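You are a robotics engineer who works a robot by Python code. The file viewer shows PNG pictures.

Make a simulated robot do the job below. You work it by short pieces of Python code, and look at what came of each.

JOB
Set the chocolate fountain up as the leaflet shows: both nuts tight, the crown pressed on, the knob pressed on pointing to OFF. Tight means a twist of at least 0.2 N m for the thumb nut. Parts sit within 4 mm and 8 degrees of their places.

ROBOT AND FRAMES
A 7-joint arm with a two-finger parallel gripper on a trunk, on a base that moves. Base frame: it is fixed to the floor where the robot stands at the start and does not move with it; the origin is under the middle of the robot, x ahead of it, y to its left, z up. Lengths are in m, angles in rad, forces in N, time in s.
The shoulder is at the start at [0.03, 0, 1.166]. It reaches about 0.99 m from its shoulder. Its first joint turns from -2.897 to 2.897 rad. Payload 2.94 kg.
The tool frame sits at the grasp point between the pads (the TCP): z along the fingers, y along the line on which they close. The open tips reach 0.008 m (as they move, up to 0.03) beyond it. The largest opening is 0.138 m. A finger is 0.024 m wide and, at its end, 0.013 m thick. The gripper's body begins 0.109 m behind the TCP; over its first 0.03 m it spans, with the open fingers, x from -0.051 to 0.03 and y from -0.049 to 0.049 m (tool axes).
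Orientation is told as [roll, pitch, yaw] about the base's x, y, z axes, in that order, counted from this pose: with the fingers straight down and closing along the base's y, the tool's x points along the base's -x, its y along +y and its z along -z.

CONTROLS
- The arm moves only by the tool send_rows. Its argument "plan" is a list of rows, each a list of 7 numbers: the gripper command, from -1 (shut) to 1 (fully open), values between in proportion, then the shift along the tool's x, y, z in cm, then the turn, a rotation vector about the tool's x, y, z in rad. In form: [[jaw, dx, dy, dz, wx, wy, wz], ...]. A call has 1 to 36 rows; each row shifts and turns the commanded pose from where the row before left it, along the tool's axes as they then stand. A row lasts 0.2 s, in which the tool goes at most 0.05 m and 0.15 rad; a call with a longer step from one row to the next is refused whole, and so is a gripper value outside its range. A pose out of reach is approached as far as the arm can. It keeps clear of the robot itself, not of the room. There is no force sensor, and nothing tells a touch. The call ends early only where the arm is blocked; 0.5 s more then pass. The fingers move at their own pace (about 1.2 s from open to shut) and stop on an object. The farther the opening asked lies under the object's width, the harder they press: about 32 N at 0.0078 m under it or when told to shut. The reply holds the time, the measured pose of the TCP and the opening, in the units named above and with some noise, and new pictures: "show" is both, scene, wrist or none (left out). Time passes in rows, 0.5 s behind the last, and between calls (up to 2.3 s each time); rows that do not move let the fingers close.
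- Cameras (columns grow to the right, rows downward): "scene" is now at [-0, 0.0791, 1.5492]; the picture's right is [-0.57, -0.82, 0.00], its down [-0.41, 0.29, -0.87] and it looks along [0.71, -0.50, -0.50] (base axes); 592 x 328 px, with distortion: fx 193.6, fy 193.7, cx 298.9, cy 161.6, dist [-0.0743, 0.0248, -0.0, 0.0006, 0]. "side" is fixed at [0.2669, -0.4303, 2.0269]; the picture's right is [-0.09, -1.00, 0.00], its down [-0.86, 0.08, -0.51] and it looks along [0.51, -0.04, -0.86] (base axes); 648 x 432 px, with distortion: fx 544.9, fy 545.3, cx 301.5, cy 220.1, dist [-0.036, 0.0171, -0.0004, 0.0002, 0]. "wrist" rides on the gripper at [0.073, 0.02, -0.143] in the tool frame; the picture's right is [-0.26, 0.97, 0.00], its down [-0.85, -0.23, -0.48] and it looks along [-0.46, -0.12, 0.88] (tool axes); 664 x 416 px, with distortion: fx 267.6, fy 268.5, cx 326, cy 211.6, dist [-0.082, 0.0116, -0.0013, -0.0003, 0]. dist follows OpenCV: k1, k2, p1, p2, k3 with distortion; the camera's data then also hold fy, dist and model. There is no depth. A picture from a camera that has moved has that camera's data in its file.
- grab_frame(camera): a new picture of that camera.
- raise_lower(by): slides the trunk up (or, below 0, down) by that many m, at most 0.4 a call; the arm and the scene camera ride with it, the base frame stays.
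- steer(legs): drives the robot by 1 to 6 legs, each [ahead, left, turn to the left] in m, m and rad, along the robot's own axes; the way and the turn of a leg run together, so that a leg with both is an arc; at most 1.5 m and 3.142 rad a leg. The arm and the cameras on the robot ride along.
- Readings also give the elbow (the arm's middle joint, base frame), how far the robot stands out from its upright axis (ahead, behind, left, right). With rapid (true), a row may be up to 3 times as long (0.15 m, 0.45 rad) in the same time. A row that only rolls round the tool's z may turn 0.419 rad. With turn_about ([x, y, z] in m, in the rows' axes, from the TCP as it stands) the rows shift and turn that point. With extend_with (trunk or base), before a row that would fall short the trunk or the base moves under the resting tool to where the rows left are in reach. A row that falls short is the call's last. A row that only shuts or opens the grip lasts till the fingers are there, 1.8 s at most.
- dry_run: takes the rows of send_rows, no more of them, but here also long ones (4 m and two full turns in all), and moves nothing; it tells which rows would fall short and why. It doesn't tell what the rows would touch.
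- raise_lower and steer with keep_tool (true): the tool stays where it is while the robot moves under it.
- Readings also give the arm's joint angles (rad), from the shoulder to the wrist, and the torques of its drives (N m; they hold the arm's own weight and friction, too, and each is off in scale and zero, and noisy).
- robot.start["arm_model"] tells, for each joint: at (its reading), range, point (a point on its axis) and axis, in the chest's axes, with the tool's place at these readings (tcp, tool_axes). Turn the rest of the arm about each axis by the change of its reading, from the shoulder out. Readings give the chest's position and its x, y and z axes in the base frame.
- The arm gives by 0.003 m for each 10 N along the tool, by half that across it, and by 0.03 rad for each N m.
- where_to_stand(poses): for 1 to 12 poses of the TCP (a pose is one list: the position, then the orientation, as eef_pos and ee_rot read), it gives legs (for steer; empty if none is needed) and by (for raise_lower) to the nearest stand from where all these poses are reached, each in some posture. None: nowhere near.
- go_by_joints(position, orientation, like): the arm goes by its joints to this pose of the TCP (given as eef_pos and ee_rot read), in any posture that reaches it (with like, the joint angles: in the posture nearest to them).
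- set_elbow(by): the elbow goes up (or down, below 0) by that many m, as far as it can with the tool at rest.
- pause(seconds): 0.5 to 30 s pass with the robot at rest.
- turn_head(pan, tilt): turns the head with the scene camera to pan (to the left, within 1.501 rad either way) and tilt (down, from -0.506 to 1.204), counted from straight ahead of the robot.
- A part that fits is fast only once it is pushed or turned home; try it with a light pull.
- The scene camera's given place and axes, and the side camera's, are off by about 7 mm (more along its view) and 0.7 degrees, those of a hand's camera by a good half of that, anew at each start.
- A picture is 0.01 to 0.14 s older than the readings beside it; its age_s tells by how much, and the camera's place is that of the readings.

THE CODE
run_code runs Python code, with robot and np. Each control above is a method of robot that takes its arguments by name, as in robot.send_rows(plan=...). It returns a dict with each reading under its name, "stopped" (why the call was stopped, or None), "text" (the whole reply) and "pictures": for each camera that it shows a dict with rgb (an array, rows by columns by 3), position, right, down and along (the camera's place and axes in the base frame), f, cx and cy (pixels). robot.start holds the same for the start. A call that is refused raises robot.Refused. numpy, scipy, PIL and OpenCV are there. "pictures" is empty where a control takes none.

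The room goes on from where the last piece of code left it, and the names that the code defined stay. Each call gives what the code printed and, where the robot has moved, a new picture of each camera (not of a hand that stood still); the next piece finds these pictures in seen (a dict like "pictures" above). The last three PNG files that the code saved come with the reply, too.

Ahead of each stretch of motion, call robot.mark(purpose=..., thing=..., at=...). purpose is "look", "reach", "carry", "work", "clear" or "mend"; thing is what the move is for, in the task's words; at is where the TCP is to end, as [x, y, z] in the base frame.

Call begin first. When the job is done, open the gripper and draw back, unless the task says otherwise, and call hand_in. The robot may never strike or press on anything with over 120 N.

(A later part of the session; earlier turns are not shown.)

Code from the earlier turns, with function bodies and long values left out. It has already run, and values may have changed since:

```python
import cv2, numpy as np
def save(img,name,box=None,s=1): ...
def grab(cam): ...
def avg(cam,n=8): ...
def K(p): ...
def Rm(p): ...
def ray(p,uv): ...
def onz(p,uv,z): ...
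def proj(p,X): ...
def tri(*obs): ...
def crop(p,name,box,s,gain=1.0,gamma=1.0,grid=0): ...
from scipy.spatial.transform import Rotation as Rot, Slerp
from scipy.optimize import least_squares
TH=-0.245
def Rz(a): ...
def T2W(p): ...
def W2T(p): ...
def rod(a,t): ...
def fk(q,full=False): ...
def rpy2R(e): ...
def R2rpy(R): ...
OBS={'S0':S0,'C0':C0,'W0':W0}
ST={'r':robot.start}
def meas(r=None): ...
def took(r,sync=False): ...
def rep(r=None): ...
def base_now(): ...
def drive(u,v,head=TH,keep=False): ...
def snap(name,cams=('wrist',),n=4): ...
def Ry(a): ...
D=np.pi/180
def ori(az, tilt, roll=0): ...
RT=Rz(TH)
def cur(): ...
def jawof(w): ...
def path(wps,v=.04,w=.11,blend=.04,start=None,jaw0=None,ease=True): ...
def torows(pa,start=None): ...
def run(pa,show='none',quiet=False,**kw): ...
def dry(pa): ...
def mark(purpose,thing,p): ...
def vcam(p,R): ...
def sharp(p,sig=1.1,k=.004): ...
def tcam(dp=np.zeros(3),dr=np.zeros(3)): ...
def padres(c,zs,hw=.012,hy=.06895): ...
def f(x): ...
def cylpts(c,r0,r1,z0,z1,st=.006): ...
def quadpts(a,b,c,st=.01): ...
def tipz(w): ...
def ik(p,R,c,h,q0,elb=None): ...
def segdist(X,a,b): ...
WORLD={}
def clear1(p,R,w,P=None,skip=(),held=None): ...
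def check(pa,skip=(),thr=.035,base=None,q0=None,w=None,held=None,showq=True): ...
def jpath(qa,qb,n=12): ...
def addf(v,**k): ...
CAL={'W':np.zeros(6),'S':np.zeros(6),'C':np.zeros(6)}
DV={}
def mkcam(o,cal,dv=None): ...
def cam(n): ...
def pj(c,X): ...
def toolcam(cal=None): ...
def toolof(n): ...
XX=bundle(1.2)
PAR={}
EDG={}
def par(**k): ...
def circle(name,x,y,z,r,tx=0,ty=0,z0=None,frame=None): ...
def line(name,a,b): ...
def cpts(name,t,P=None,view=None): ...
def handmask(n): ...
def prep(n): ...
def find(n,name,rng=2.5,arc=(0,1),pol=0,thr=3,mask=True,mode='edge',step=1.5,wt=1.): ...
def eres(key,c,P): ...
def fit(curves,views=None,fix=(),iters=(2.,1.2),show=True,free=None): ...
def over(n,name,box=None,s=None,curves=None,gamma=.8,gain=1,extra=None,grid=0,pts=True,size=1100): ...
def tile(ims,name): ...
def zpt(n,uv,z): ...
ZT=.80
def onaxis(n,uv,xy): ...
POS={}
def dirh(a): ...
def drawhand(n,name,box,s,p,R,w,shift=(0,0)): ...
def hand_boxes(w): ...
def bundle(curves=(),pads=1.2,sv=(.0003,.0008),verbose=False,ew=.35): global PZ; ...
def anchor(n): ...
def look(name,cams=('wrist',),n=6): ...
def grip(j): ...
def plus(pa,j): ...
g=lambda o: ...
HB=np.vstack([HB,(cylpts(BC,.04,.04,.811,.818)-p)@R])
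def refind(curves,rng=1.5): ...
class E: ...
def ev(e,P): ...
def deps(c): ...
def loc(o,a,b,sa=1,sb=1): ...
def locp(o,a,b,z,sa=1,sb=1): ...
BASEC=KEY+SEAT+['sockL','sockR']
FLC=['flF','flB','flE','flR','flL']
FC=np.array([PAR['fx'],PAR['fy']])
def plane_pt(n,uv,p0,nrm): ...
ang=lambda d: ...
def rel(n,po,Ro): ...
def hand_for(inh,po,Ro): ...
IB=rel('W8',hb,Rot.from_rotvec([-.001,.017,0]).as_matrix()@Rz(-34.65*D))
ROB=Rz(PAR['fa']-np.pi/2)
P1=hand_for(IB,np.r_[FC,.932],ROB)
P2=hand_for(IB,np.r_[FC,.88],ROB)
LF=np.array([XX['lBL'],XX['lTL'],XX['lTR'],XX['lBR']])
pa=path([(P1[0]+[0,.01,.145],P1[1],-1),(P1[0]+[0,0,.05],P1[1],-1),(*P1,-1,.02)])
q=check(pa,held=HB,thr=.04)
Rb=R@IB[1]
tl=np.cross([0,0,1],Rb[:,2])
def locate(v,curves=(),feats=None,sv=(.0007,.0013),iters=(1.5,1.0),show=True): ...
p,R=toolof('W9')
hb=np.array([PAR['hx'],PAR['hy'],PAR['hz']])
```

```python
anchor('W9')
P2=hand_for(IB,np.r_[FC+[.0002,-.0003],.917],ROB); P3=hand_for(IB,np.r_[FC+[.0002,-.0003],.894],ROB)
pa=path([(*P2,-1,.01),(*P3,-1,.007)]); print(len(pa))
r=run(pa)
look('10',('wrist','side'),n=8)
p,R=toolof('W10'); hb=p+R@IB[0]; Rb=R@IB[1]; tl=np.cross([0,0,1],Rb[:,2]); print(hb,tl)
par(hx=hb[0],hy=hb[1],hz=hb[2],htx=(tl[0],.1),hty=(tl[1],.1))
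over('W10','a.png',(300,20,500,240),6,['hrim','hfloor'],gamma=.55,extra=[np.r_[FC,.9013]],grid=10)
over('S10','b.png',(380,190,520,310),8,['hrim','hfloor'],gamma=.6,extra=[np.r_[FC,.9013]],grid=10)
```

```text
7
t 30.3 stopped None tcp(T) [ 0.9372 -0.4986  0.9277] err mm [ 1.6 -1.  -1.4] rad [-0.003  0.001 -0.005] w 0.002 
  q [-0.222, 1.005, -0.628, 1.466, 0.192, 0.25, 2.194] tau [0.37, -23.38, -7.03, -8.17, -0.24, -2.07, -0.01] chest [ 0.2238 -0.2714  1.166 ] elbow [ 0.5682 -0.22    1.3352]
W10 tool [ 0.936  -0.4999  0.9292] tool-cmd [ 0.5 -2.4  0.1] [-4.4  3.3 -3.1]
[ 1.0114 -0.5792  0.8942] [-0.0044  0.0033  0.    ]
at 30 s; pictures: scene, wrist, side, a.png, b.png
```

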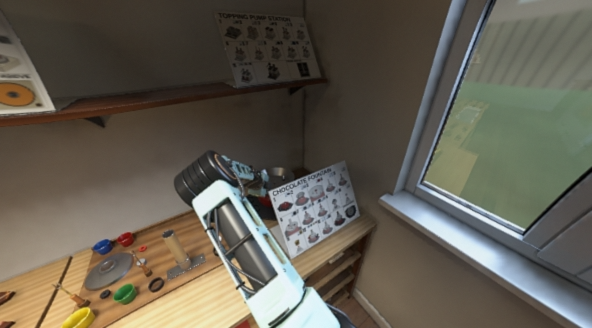

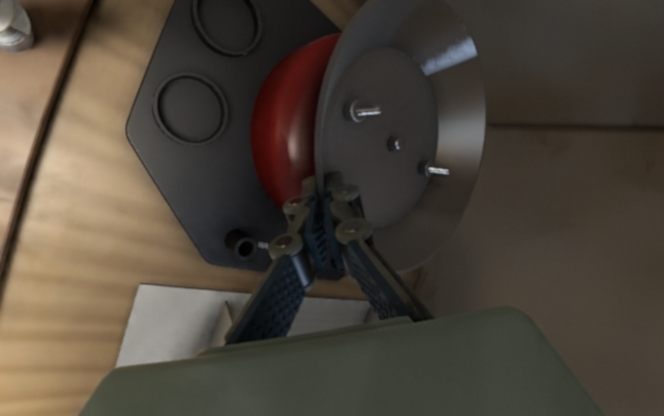

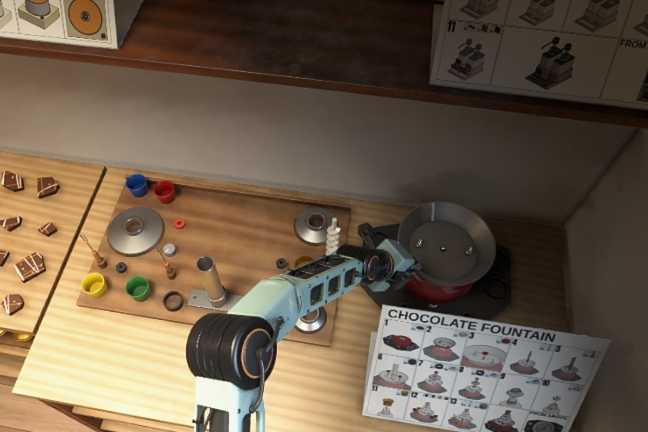

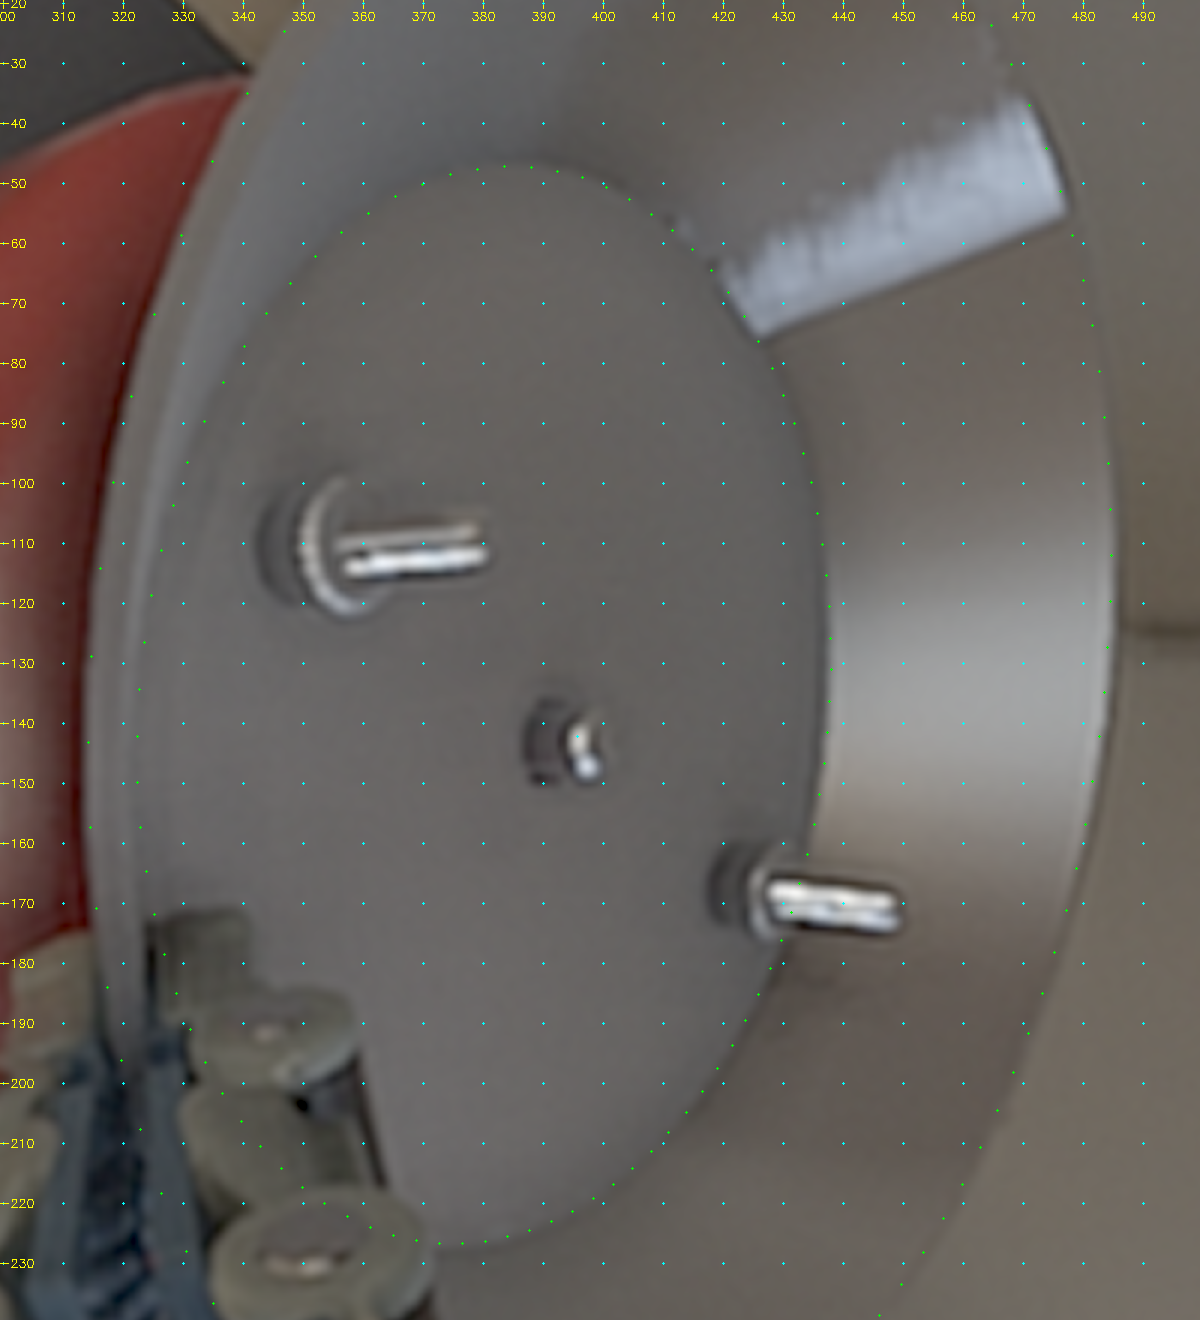

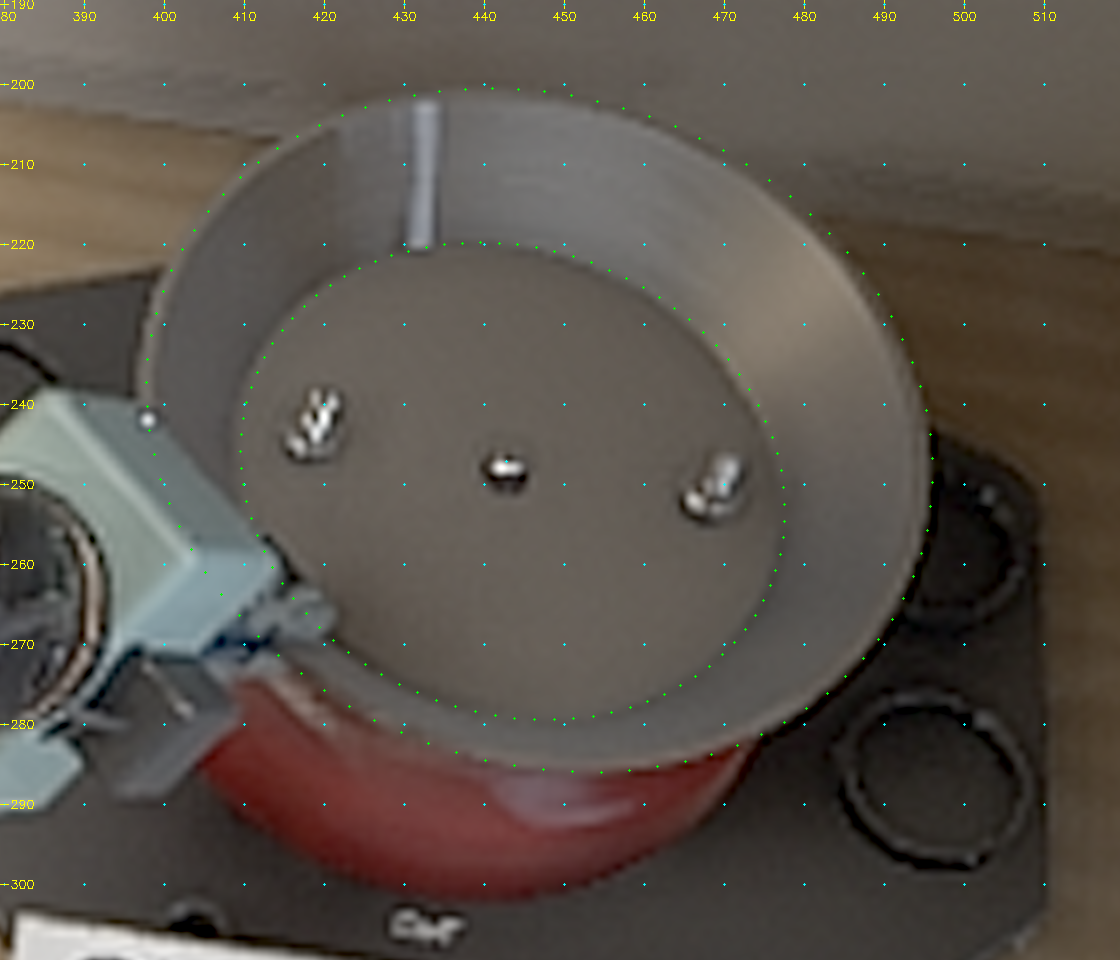

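```python
for k in ['seatLF','seatLB']: find('W10',k,2,pol=1,thr=.15,mode='ridge',wt=.7)
find('W10','sockL',1.5,pol=1,thr=.7); locate('W10',BASEC)
p,R=toolof('W10'); print(p+R@IB[0])
def blend(n,g=.35):
    """move my idea of the commanded pose part of the way to the measured one"""
    pc,Rc=OBS[n]['cmd']; pc=W2T(pc);Rc=RT.T@Rc; p,R=toolof(n)
    pr,Rr=OBS[n]['tool']; k=.15 if n in DV else .4
    p=p+k*(W2T(pr)-p)
    ST['p']=T2W(pc+g*(p-pc)); ST['R']=RT@Rot.from_rotvec(g*Rot.from_matrix(R@Rc.T).as_rotvec()).as_matrix()@Rc
def look(name,cams=('wrist',),n=6,g=.35):
    snap(name,cams,n); p,R=toolof('W'+name); print('W'+name,'tool',p,'tool-cmd',((p-cur()[0])*1e3).round(1),(Rot.from_matrix(R@cur()[1].T).as_rotvec()*1e3).round(1)); blend('W'+name,g)
blend('W10',.6)
P4=hand_for(IB,np.r_[FC,.8785],ROB)
r=run(path([(*P4,-1,.005)]))
look('11',('wrist','side'),n=8,g=0)
p,R=toolof('W11'); hb=p+R@IB[0]; Rb=R@IB[1]; tl=np.cross([0,0,1],Rb[:,2]); print(hb,tl)
par(hx=hb[0],hy=hb[1],hz=hb[2],htx=(tl[0],.1),hty=(tl[1],.1))
over('W11','a.png',(300,20,500,240),6,['hrim','hfloor'],gamma=.55,extra=[np.r_[FC,.9013]],grid=10)
over('S11','b.png',(380,190,520,310),8,['hrim','hfloor'],gamma=.6,extra=[np.r_[FC,.9013]],grid=10)
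```

```text
W10 dv [ 0.3  1.1 -0.4  1.  -0.4  0.2] seatLF:120,0.31 seatLB:75,0.18 sockL:28,0.20
[ 1.0119 -0.5779  0.8937]
t 31.4 stopped None tcp(T) [ 0.9356 -0.4983  0.9158] err mm [ 0.2 -1.1  2.2] rad [-0.005 -0.004 -0.004] w 0.002 
  q [-0.222, 1.026, -0.625, 1.471, 0.201, 0.218, 2.199] tau [0.39, -20.85, -4.75, -6.46, -0.08, -1.18, -0.18] chest [ 0.2235 -0.2712  1.1661] elbow [ 0.5713 -0.2258  1.3295]
W11 tool [ 0.9357 -0.4981  0.9171] tool-cmd [ 0.4 -0.9  3.5] [-4.3 -4.2 -1.5]
[ 1.0115 -0.5772  0.8827] [-0.0043 -0.0042  0.    ]
at 31 s; pictures: scene, wrist, side, a.png, b.png
```

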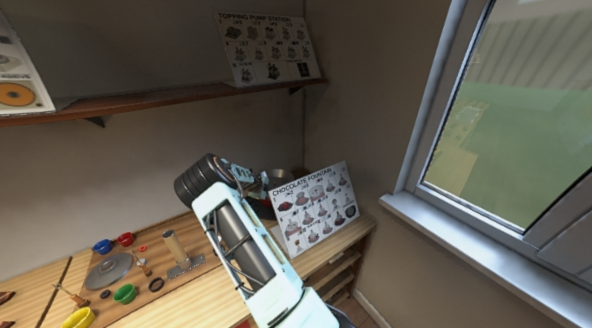

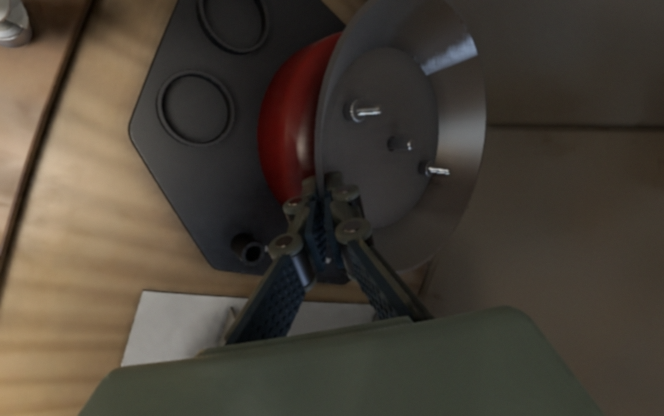

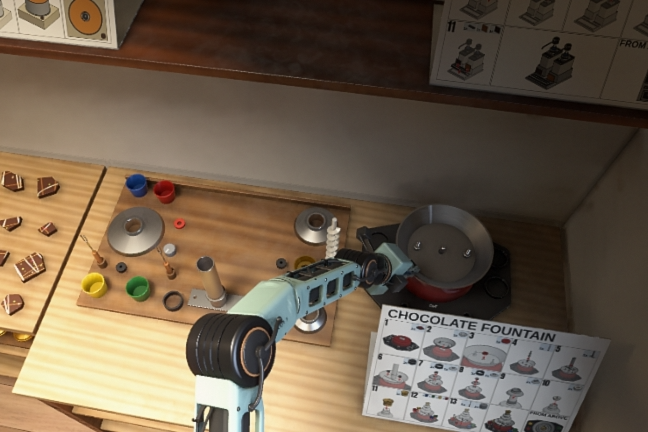

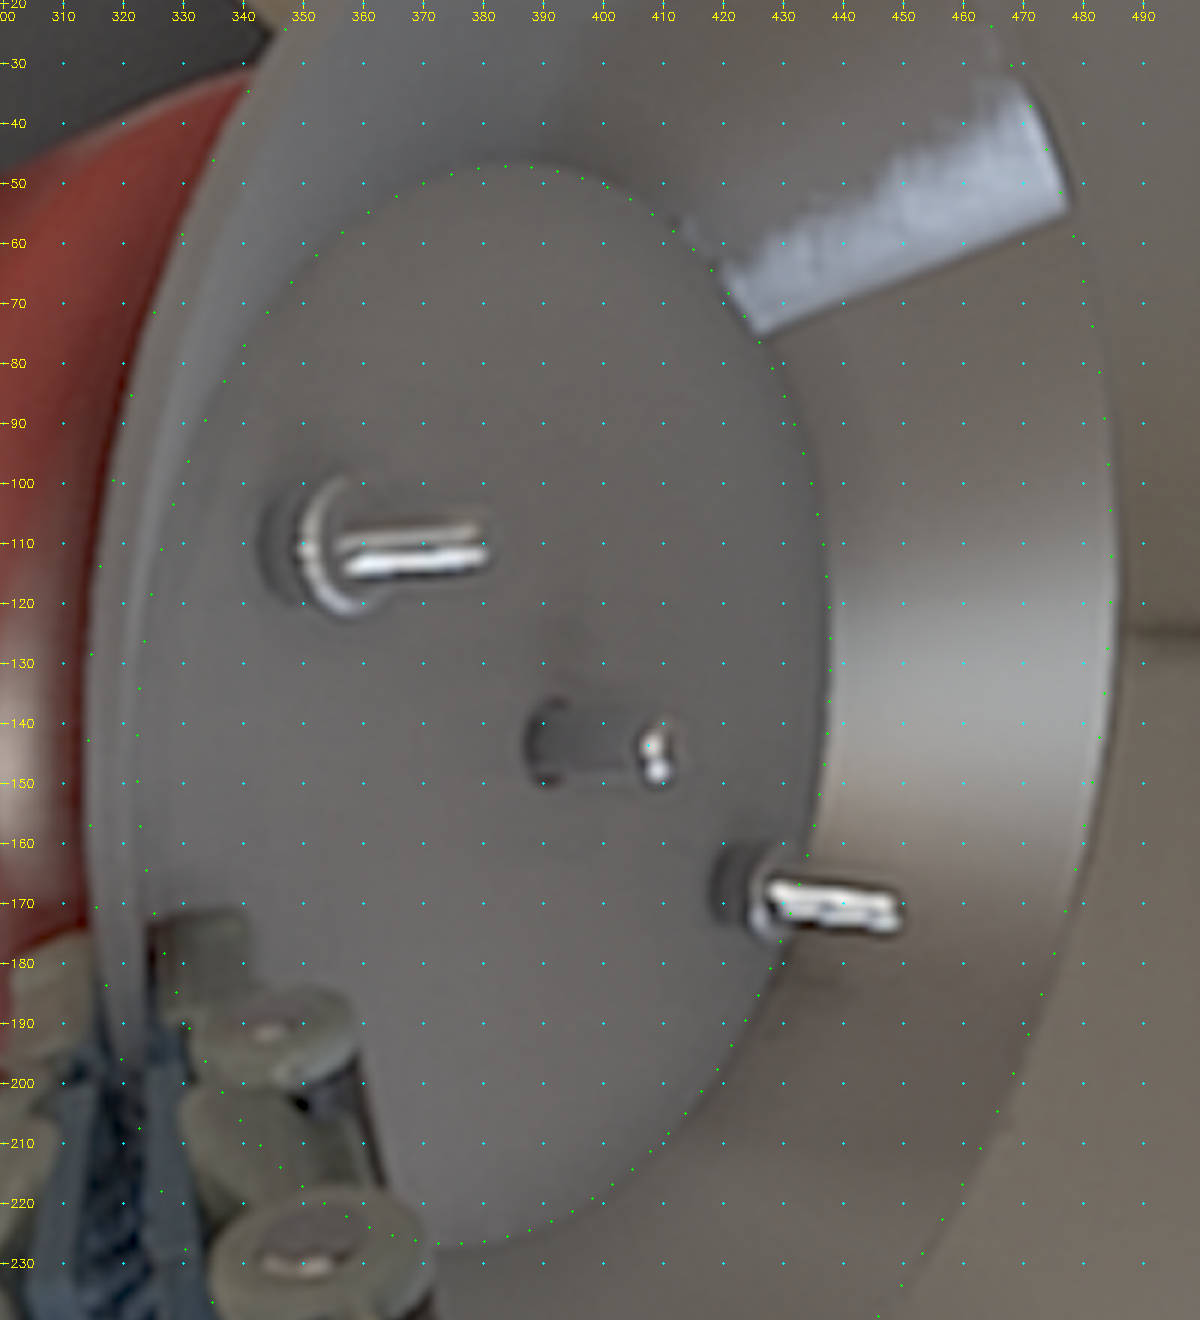

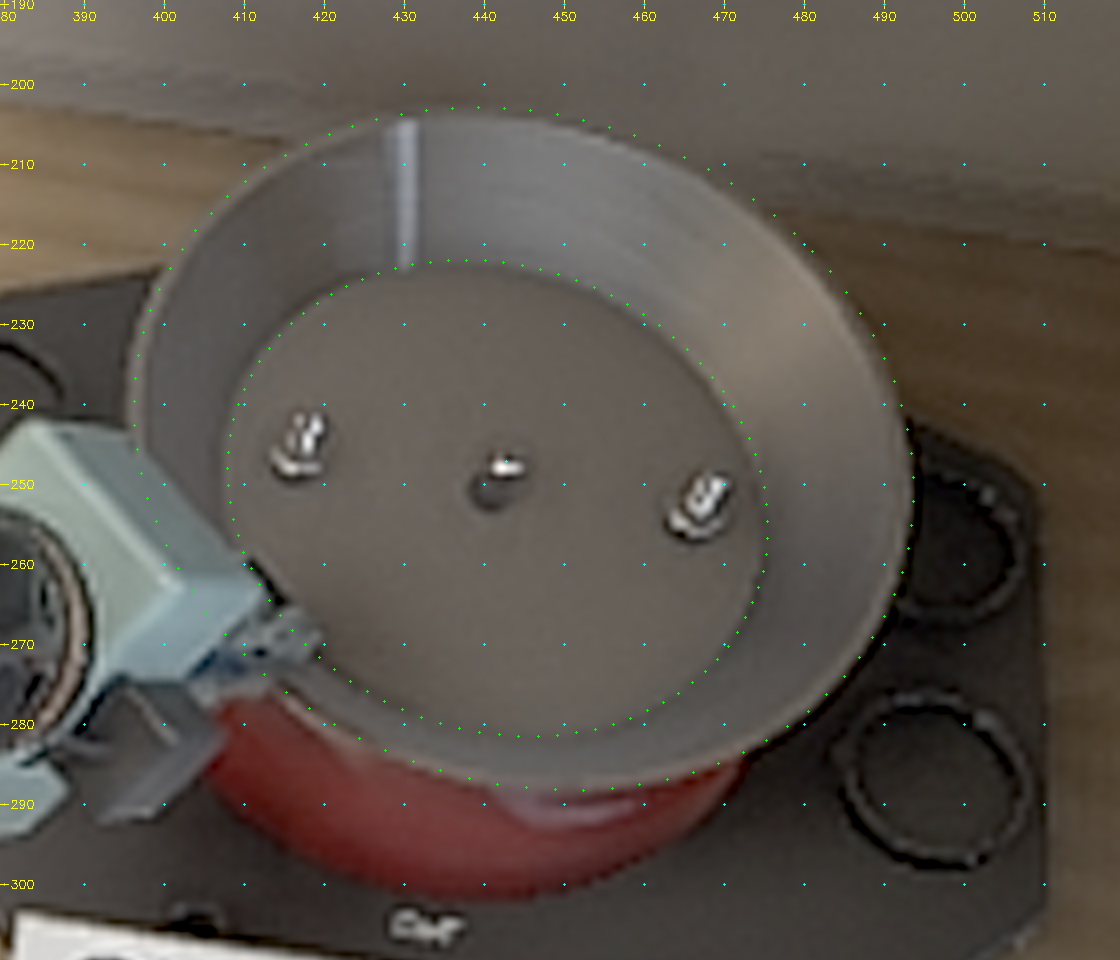

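```python
ZY=.811
for k,uv,z in [('blue',(135.5,181.7),.851),('red',(163.5,189),.851),('yellow',(92.4,281.3),.851),('green',(137.3,285),.851),('t1',(132.8,225.5),.84),('knob',(168.8,248.8),.828),('nut1',(120.4,266.4),.827),('ring1',(172.4,299.5),.829),('forkL',(102.2,264.4),.813),('forkR',(171.3,275),.813),('crown',(305.5,265.5),.848)]:
    POS[k]=zpt('S0',uv,z)
POS['tube']=np.array([PAR['ux'],PAR['uy'],.816]); POS['ring2']=np.array([PAR['r2x'],PAR['r2y'],.829])
for k in ['nut2','white','seal','t2','t3','auger']: POS[k]=XX[k].copy()
print(POS, onaxis('S0',(204.7,263.2),POS['tube']))
WORLD['tray']=quadpts((.77,.27,ZY),(1.15,.27,ZY),(.77,-.346,ZY),.006)
WORLD['tube']=np.vstack([cylpts(POS['tube'],.02,.02,ZY,1.015),quadpts(POS['tube']+[-.022,-.071,0],POS['tube']+[.022,-.071,0],POS['tube']+[-.022,.071,0])])
for k in ['blue','red','yellow','green']: WORLD[k]=cylpts(POS[k],.022,.028,ZY,.853)
for k,r_ in [('knob',.015),('nut1',.012),('ring1',.024),('crown',.028),('nut2',.012),('ring2',.024),('white',.02),('seal',.014)]: WORLD[k]=cylpts(POS[k],r_,r_,ZY,POS[k][2])
for k,r_ in [('t1',.07),('t2',.055),('t3',.042)]: WORLD[k]=np.vstack([cylpts(POS[k],r_,.024,ZY+.005,.832),cylpts(POS[k],.024,.024,.83,.841)])
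for k in ['forkL','forkR']: WORLD[k]=np.vstack([cylpts(POS[k],.011,.011,ZY,.837),cylpts(POS[k],.006,.006,.835,.962)])
ZB=.882
WORLD['base']=np.vstack([cylpts(FC,.098,.098,ZT,.845),cylpts(FC,.098,.06,.845,.866),cylpts(XX['sockL'],.012,.012,.81,.838),cylpts(XX['sockR'],.012,.012,.81,.838),quadpts((.85,-.39,.815),(1.11,-.39,.815),(.85,-.765,.815))])
WORLD['bowl']=np.vstack([cylpts(FC,.08,.112,ZB,ZB+.037),cylpts(FC,.08,0,ZB,ZB)])
WORLD['studs']=np.vstack([cylpts(locp('f',0,s*.058,0),.004,.004,ZB,ZB+.033) for s in (1,-1)])
tc=toolcam()
def padpt(uv,y):
    d=ray(tc,uv)[0]; return tc['position']+d*(y-tc['position'][1])/d[1]
def padx(uv,x):
    d=ray(tc,uv)[0]; return tc['position']+d*(x-tc['position'][0])/d[0]
print(padx((324.5,172.5),.0114),padx((347,166.5),.0114),padx((295.5,179.5),.0114))
def tipz(w): return -.0352+np.sqrt(.065**2-(w/2-.020)**2)
print([round(tipz(w),4) for w in (0,.012,.024,.036,.06,.138)])
def stand(u,v,z=1.166,head=0): return (T2W([u,v,z]),TH+head)
def seed(p,R,base):
    c,h=base; w=Rz(-h)@(T2W(p-.272*R[:,2])-c); a=np.arctan2(w[1],w[0]-.03); best=None
    for q7 in (0,2,-2):
        q,e,P=ik(p,R,c,h,[-a,.9,0,1.1,0,.6,q7])
        if best is None or e<best[1]-1e-3: best=(q,e,P)
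        if e<1e-3: break
    return best
def corner_grasp(c,R,w,dx=.009,dz=.004):
    """TCP that puts the point c near the pads' lowest corner"""
    s=1 if R[2,0]<0 else -1
    return np.array(c)-R@[s*dx,0,tipz(w)-dz]
def scan(fn,azs,tilts,rolls,base,w,skip):
    for roll in rolls:
      for t in tilts:
        s=''
        for a in azs:
            R=ori(a,t,roll); p=fn(R); q,e,P=seed(p,R,base); cl=clear1(p,R,w,P,skip); k=min(cl,key=lambda x:cl[x][0])
            s+=' | %d: '%a+('--' if e>1e-3 else '%d %s/%s r%.2f'%(cl[k][0]*1e3,k,cl[k][1],np.linalg.norm(P[5]-P[1])))
        print('roll',roll,'tilt',t,s)
sc=np.r_[POS['seal'][:2],.816]
for v in (-.27,-.05):
    print('stand',v); scan(lambda R:corner_grasp(sc,R,.027),(-30,-15,25,40,55),(22,30,38),(0,),stand(.2235,v),.045,('seal','tray','table'))
```

```text
{'blue': array([1.1166, 0.2229, 0.851 ]), 'red': array([1.105 , 0.1419, 0.851 ]), 'yellow': array([0.8221, 0.2357, 0.851 ]), 'green': array([0.8294, 0.1256, 0.851 ]), 't1': array([0.9914, 0.1926, 0.84  ]), 'knob': array([0.946 , 0.0867, 0.828 ]), 'nut1': array([0.8806, 0.1925, 0.827 ]), 'ring1': array([0.8147, 0.0398, 0.829 ]), 'forkL': array([0.8849, 0.2464, 0.813 ]), 'forkR': array([0.8833, 0.0656, 0.813 ]), 'crown': array([ 0.942 , -0.2609,  0.848 ]), 'flL': array([ 0.8365, -0.0087,  0.814 ]), 'tube': array([ 0.8339, -0.0657,  0.816 ]), 'ring2': array([ 0.8284, -0.1971,  0.829 ]), 'nut2': array([ 0.9518, -0.1975,  0.827 ]), 'white': array([ 0.8826, -0.2037,  0.8257]), 'seal': array([1.0291, 0.0859, 0.8184]), 't2': array([ 1.0764, -0.2666,  0.8386]), 't3': array([ 0.8297, -0.2848,  0.839 ]), 'auger': array([ 0.9711, -0.3191,  1.0304])} [ 0.8343 -0.0663  1.0155]
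[0.0114 0.0022 0.0289] [0.0114 0.0184 0.0294] [ 0.0114 -0.0193  0.0298]
[np.float64(0.0266), np.float64(0.0283), np.float64(0.0293), np.float64(0.0298), np.float64(0.029), np.float64(0.0075)]
stand -0.27
roll 0 tilt 22  | -30: -- | -15: -- | 25: -- | 40: -- | 55: --
roll 0 tilt 30  | -30: -- | -15: -- | 25: -- | 40: -- | 55: --
roll 0 tilt 38  | -30: -- | -15: -- | 25: -2 forkR/body r0.69 | 40: 7 t1/tip r0.69 | 55: --
stand -0.05
roll 0 tilt 22  | -30: -- | -15: 13 t1/tip r0.70 | 25: -1 forkR/cam r0.69 | 40: 4 t1/tip r0.70 | 55: --
roll 0 tilt 30  | -30: 18 t1/fing r0.69 | -15: 12 t1/tip r0.67 | 25: -1 forkR/cam r0.66 | 40: 6 t1/tip r0.67 | 55: 6 t1/tip r0.70
roll 0 tilt 38  | -30: 15 t1/fing r0.67 | -15: 1 forkR/body r0.64 | 25: -2 forkR/body r0.63 | 40: 7 t1/tip r0.65 | 55: 8 t1/tip r0.68
at 31 s; pictures: none, as the robot has not moved
```

```python
def scan(fn,azs,tilts,rolls,base,w,skip,n=3):
    for roll in rolls:
      for t in tilts:
        for a in azs:
            R=ori(a,t,roll); p=fn(R); q,e,P=seed(p,R,base); cl=clear1(p,R,w,P,skip); ks=sorted(cl,key=lambda x:cl[x][0])[:n]
            print('roll',roll,'tilt',t,'az',a,'--' if e>1e-3 else 'r%.3f '%np.linalg.norm(P[5]-P[1])+' '.join('%d:%s/%s'%(cl[k][0]*1e3,k,cl[k][1]) for k in ks),q.round(1) if e<1e-3 else '')
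scan(lambda R:corner_grasp(sc,R,.027),(38,43,48),(36,39,42),(0,),stand(.2235,-.271),.04,('seal','tray','table'),4)
scan(lambda R:corner_grasp(sc,R,.027),(-30,-24),(28,33),(0,),stand(.2235,.0),.04,('seal','tray','table'),4)
```

```text
roll 0 tilt 36 az 38 r0.700 8:t1/tip 17:forkR/body 19:tube/forearm 28:knob/fing [-0.3  1.4  0.2  0.6 -0.   0.5 -0.4]
roll 0 tilt 36 az 43 r0.704 9:t1/tip 18:tube/forearm 26:knob/fing 28:forkR/body [-0.3  1.5  0.3  0.5 -0.   0.6 -0.5]
roll 0 tilt 36 az 48 r0.711 9:t1/tip 16:tube/forearm 25:knob/fing 39:forkR/body [-0.3  1.6  0.4  0.4 -0.   0.7 -0.6]
roll 0 tilt 39 az 38 r0.689 8:tube/wrist 9:t1/tip 17:forkR/body 26:knob/fing [-0.3  1.4  0.3  0.7 -0.   0.4 -0.4]
roll 0 tilt 39 az 43 r0.694 8:tube/forearm 9:t1/tip 24:knob/fing 28:forkR/body [-0.2  1.4  0.4  0.7 -0.   0.5 -0.6]
roll 0 tilt 39 az 48 r0.701 9:t1/tip 9:tube/forearm 23:knob/fing 39:forkR/body [-0.2  1.5  0.5  0.6 -0.   0.6 -0.7]
roll 0 tilt 42 az 38 r0.679 -7:tube/wrist 9:t1/tip 17:forkR/body 24:knob/fing [-0.2  1.4  0.3  0.8 -0.   0.3 -0.4]
roll 0 tilt 42 az 43 r0.685 -4:tube/wrist 9:t1/tip 23:knob/fing 28:forkR/body [-0.2  1.4  0.4  0.8 -0.1  0.4 -0.6]
roll 0 tilt 42 az 48 r0.692 0:tube/forearm 10:t1/tip 21:knob/fing 39:forkR/body [-0.2  1.5  0.5  0.7 -0.1  0.4 -0.7]
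roll 0 tilt 28 az -30 r0.684 19:t1/fing 25:red/fing 36:forkR/body 39:knob/fing [-0.4  1.3 -0.4  0.8  0.1  0.7  0.8]
roll 0 tilt 28 az -24 r0.675 17:t1/tip 27:red/fing 28:forkR/body 42:knob/fing [-0.4  1.3 -0.4  0.9  0.1  0.6  0.7]
roll 0 tilt 33 az -30 r0.669 17:t1/fing 27:red/fing 33:forkL/cam 34:forkR/body [-0.5  1.3 -0.5  0.9  0.1  0.6  0.9]
roll 0 tilt 33 az -24 r0.659 16:t1/fing 21:forkR/body 29:red/fing 38:knob/fing [-0.4  1.3 -0.5  1.   0.1  0.5  0.8]
at 31 s; pictures: none, as the robot has not moved
```

```python
p,R=cur(); j=jawof(.03)
pa0=[(p+[0,0,.002],R,-.8),(p+[0,0,.002],R,j),(p+[0,0,.002],R,j)]
ST['jaw']=j
B1=(np.array([.925,-.44,1.09]),ori(-38,30,45),jawof(.04))
pa=path([(p+[0,0,.002]-.04*R[:,2],R,j,.025),(p+[-.012,.022,.09],ori(-44,36,82),j),B1],start=(p+[0,0,.002],R)); check(pa,thr=.03); print(dry(pa0+pa))
mark('clear','bowl',B1[0])
r=run(pa0+pa)
look('12',('wrist','side'),n=8)
par(hx=FC[0],hy=FC[1],hz=.882,htx=(0,.1),hty=(0,.1))
over('W12','a.png',None,None,['hrim','hfloor']+BASEC,gamma=.55,extra=[np.r_[FC,.9013]],grid=10,size=1300)
over('S12','b.png',(380,190,520,310),8,['hrim','hfloor'],gamma=.6,extra=[np.r_[FC,.9013]],grid=10)
```

```text
rows 12 ik err 0.0001 reach 0.593 q [-0.05  0.64 -0.32  1.37 -0.09  0.69  1.35] {'bowl': (14, 'tip', 0), 'leaflet': (20, 'body', 1)}
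every row is in reach
t 35.1 stopped None tcp(T) [ 0.9245 -0.44    1.0884] err mm [-0.5  0.  -1.6] rad [-0.001 -0.003 -0.002] w 0.04 
  q [-0.052, 0.639, -0.309, 1.379, -0.101, 0.682, 1.358] tau [1.08, -19.07, -1.3, -8.77, -0.19, -0.79, -0.11] chest [ 0.2233 -0.2711  1.1659] elbow [ 0.4948 -0.2688  1.4394]
W12 tool [ 0.9242 -0.4409  1.0904] tool-cmd [-0.8 -0.9  0.4] [-0.9 -5.3 -2.5]
at 35 s; pictures: scene, wrist, side, a.png, b.png
```

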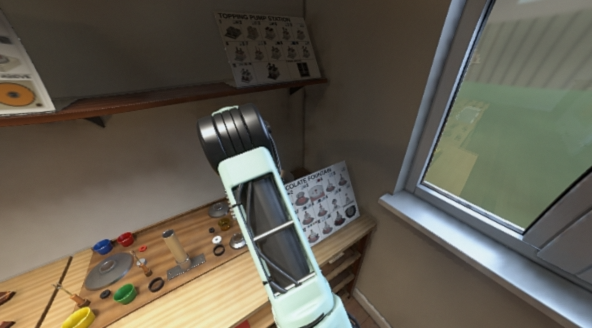

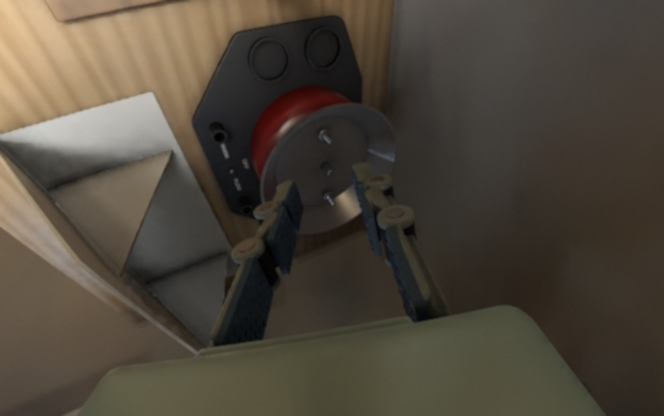

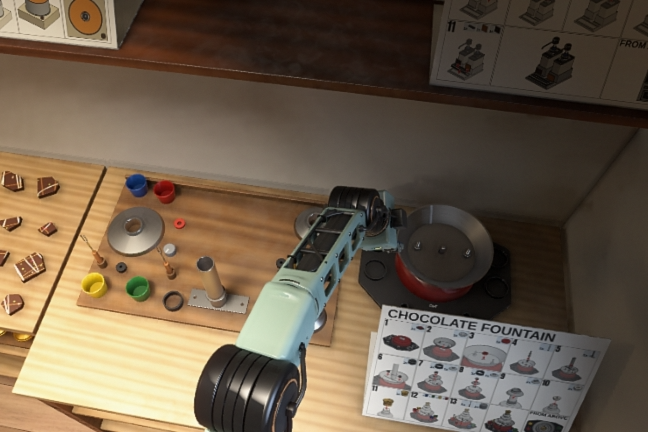

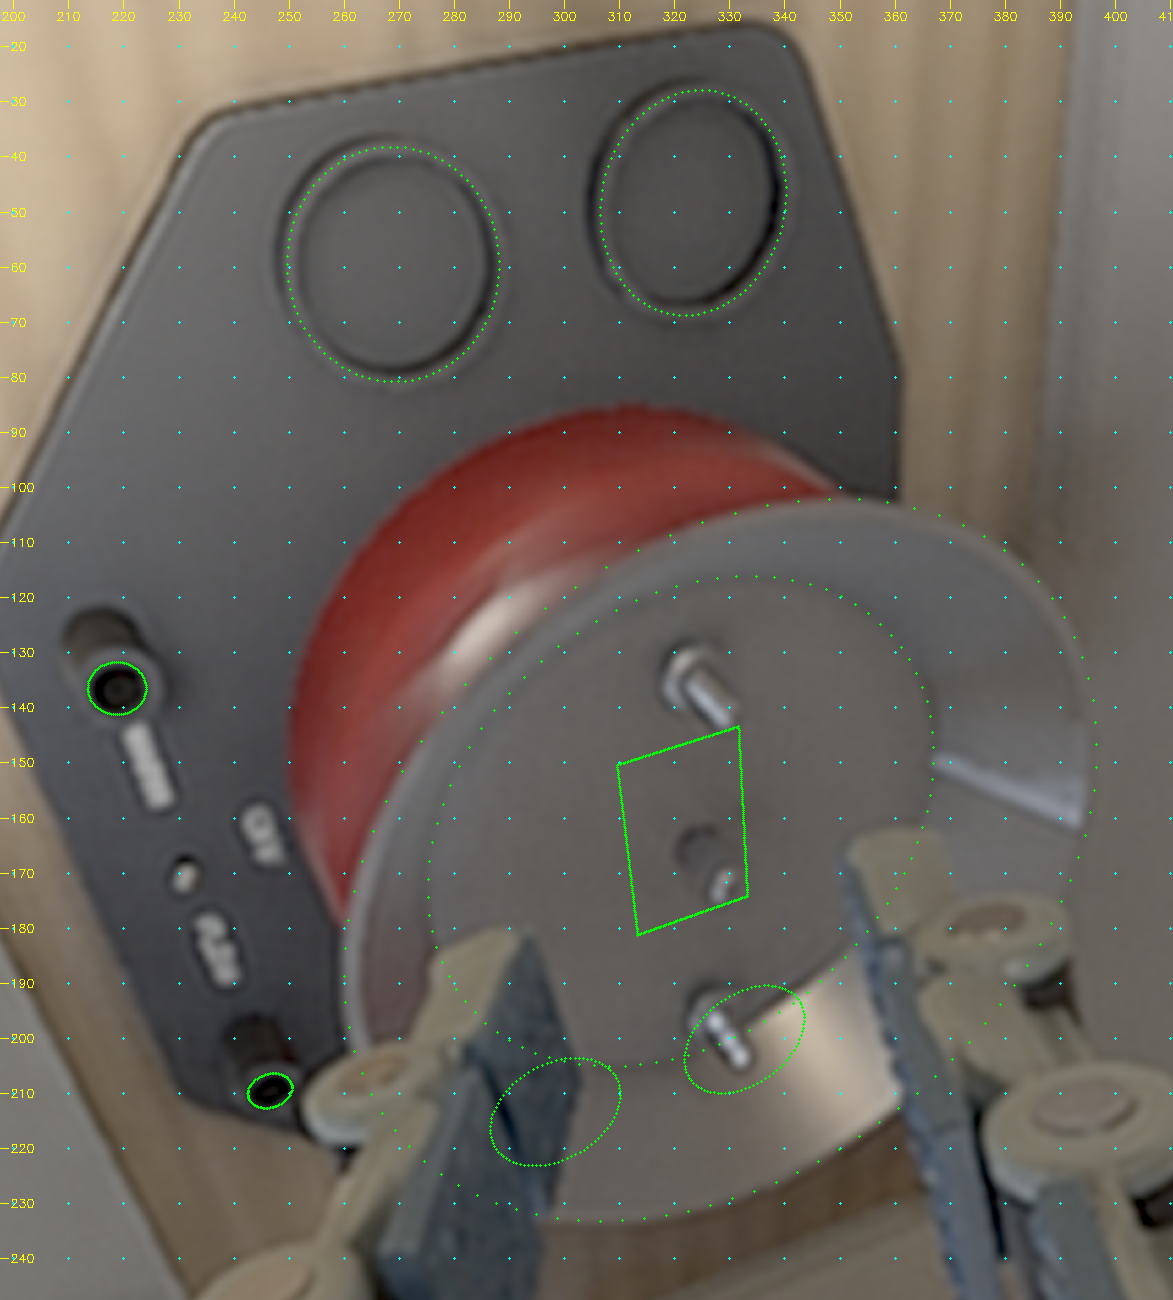

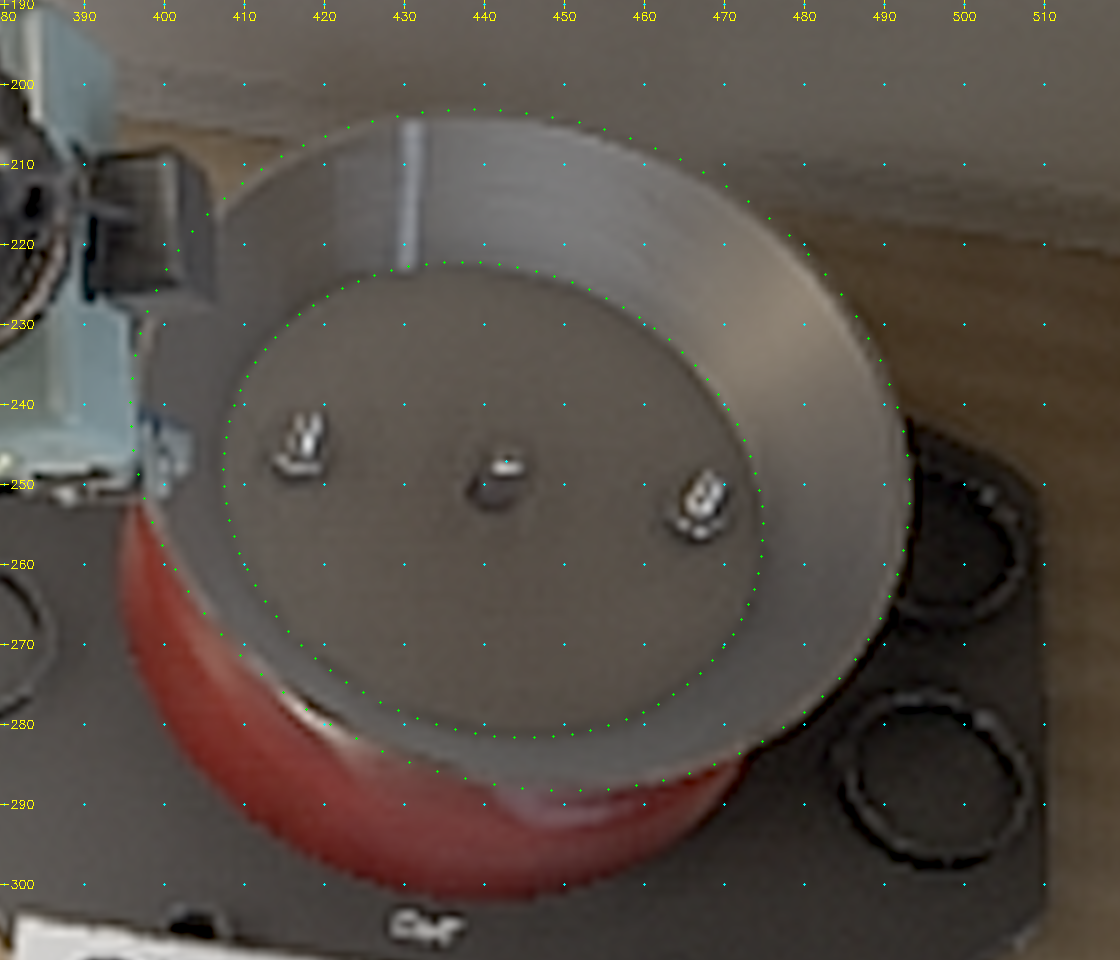

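```python
def locbase(v,seats=('seatLF','seatLB'),socks=('sockL',),feats=None):
    for k in seats: find(v,k,2,pol=1,thr=.15,mode='ridge',wt=.7)
    for k in socks: find(v,k,1.5,pol=1,thr=.7)
    locate(v,BASEC,feats)
locbase('W12',socks=('sockL','sockR'))
find('W12','hrim',1.5,thr=1.); find('W12','hfloor',1.5,thr=.5,arc=(-.25,.3))
find('S12','hrim',1.5,thr=1.,arc=(-.65,.15)); find('S12','hfloor',1.5,thr=.7,arc=(-.5,.3))
fit(['hrim','hfloor'],views=['W12','S12'])
ex=[np.array([locp('f','ka','kb',z,a,b) for z in (.875,.869) for a in(1,-1) for b in (1,-1)])]
tile([over('W4',None,(305,150,380,220),10,[],gamma=.6,extra=ex),over('W8',None,(295,282,335,332),14,[],gamma=.6,extra=ex)],'a.png')
```

```text
W12 dv [-0.2  0.  -0.3  0.2  0.2 -0.3] seatLF:85,0.11 seatLB:78,0.13 sockL:21,0.21 sockR:9,0.30
htx 3.6(2.0)  hty 13.8(2.3)  hx 1009.6(0.3)  hy -575.5(0.2)  hz 881.6(0.4)
    W12/hrim:75,0.30 W12/hfloor:75,0.42 S12/hrim:119,0.38 S12/hfloor:104,0.36
at 35 s; pictures: a.png
```

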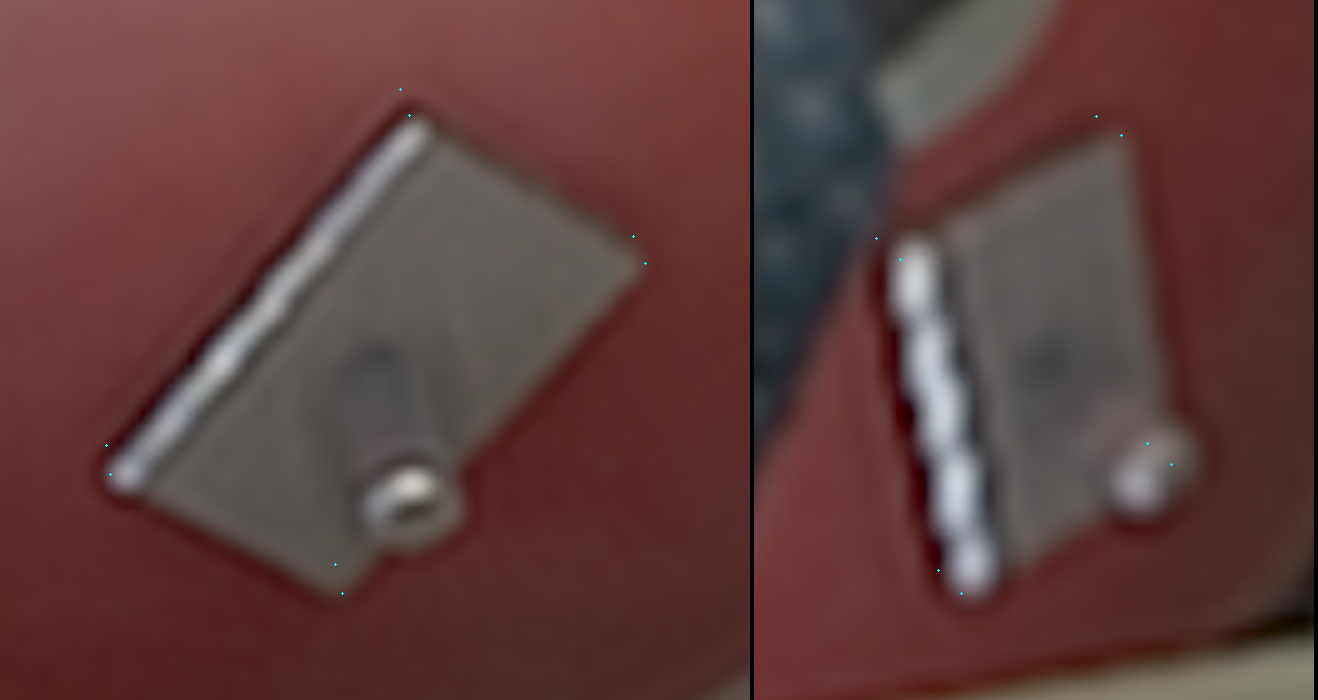

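```python
def drive(u,v,head=TH,keep=False):
    c,h=base_now(); d=T2W([u,v,0])-c; d[2]=0; th=head-h
    if abs(th)<.004: th=0.
    l=Rz(-(h+th/2))@d/np.sinc(th/2/np.pi)
    kw={'keep_tool':True} if keep else {}
    r=took(robot.steer(legs=[[float(l[0]),float(l[1]),float(th)]],**kw))
    c2,h2=base_now()
    if not keep: ST['p']=c2+Rz(h2-h)@(ST['p']-c); ST['R']=Rz(h2-h)@ST['R']
    rep(); print('  head',h2-TH,r['stands out']); return r
RS=ori(-28,30,0); GS=corner_grasp(np.r_[POS['seal'][:2],.8165],RS,.027)
mark('reach','seal',GS)
r=drive(.228,.0)
pre=GS+[-.012,.006,.05]
pa=path([((.97,.04,1.06),ori(-30,30,10),None),(pre,RS,None)]); check(pa,thr=.04); print(dry(pa))
```

```text
t 38.1 stopped None tcp(T) [ 0.9307 -0.1715  1.0898] err mm [ 0.4  0.9 -0.2] rad [-0.    -0.003 -0.002] w 0.04 
  q [-0.052, 0.639, -0.311, 1.379, -0.101, 0.682, 1.36] tau [0.78, -19.04, -1.25, -8.8, -0.19, -0.73, -0.1] chest [ 0.2288 -0.0033  1.166 ] elbow [ 0.5013 -0.0007  1.433 ]
  head 6.984171145540952e-05 [0.743, 0.283, 0.283, 0.283]
rows 14 ik err 0.0002 reach 0.655 q [-0.32  1.14 -0.15  1.01 -0.36  0.65  1.03] {'forkR': (36, 'body', 13), 'red': (40, 'tip', 13)}
every row is in reach
at 38 s; pictures: scene, wrist, side
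```

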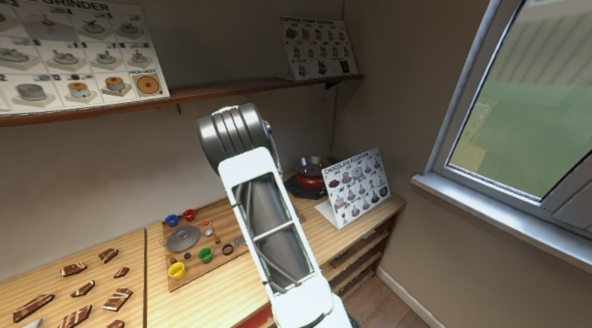

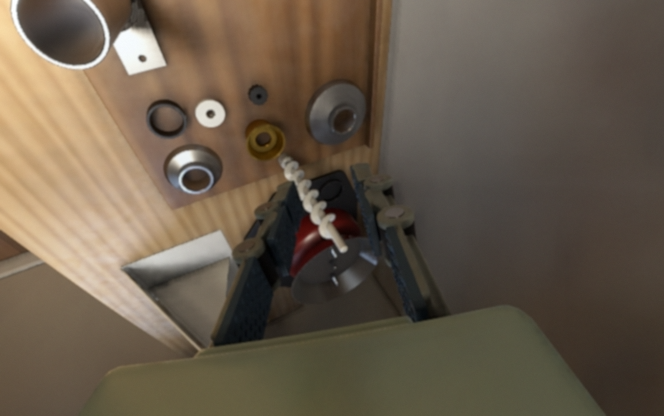

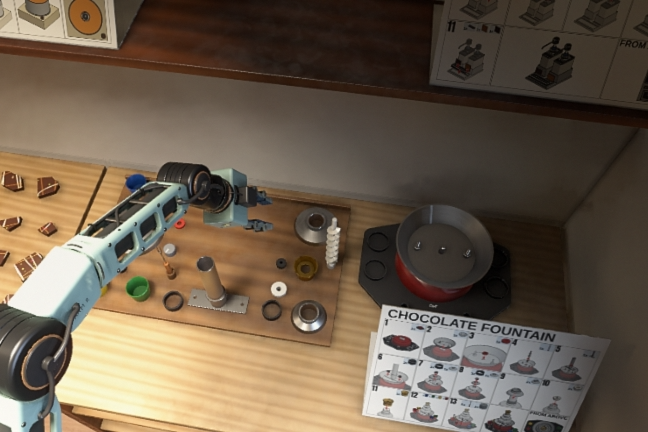

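```python
look('13',n=8)
M=(np.array([.975,.10,1.04]),ori(-28,24,0),None)
pa=path([M]); check(pa,thr=.04); r=run(pa)
look('14',n=8)
pa=path([(pre,RS,None)]); check(pa,thr=.04); r=run(pa)
look('15',n=8)
ex=[np.array(list(POS.values()))]
over('W13','a.png',(0,0,400,310),4,['wtop','t3in','r2in']+FLC,extra=ex,grid=10)
over('W14','b.png',(0,0,664,330),2.5,[],extra=ex,grid=20)
over('W15','c.png',(0,0,664,330),2.5,[],extra=ex,grid=20)
```

```text
W13 tool [ 0.929  -0.1724  1.0915] tool-cmd [-1.2 -0.1  1.6] [ 0.4 -1.6 -0.1]
rows 11 ik err 0.0001 reach 0.649 q [-0.28  0.87 -0.07  1.05 -0.28  0.93  0.87] {}
t 40.8 stopped None tcp(T) [0.9752 0.1017 1.0387] err mm [ 0.2  1.7 -1.3] rad [ 0.001 -0.003 -0.002] w 0.04 
  q [-0.291, 0.873, -0.087, 1.038, -0.264, 0.932, 0.864] tau [1.07, -22.62, -0.29, -8.48, -0.32, -0.56, -0.03] chest [ 0.229  -0.0028  1.166 ] elbow [0.5433 0.0786 1.3712]
W14 tool [0.9768 0.1026 1.0403] tool-cmd [1.8 2.6 0.3] [-0.6 -1.3 -4.8]
rows 6 ik err 0.0001 reach 0.655 q [-0.33  1.14 -0.18  1.01 -0.33  0.64  1.01] {'forkR': (36, 'body', 5), 'red': (40, 'tip', 5)}
t 42.3 stopped None tcp(T) [1.0125 0.0937 0.8915] err mm [-0.2 -0.5 -1.6] rad [-0.002 -0.003 -0.004] w 0.04 
  q [-0.34, 1.14, -0.19, 1.009, -0.323, 0.641, 1.011] tau [0.26, -23.81, -1.65, -7.96, -0.54, -0.57, -0.03] chest [ 0.2293 -0.0032  1.1658] elbow [0.5839 0.1044 1.2887]
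W15 tool [1.013  0.0942 0.8915] tool-cmd [ 0.3 -0.  -1.5] [-0.7 -2.6 -1. ]
at 42 s; pictures: scene, wrist, side, a.png, b.png, c.png
```

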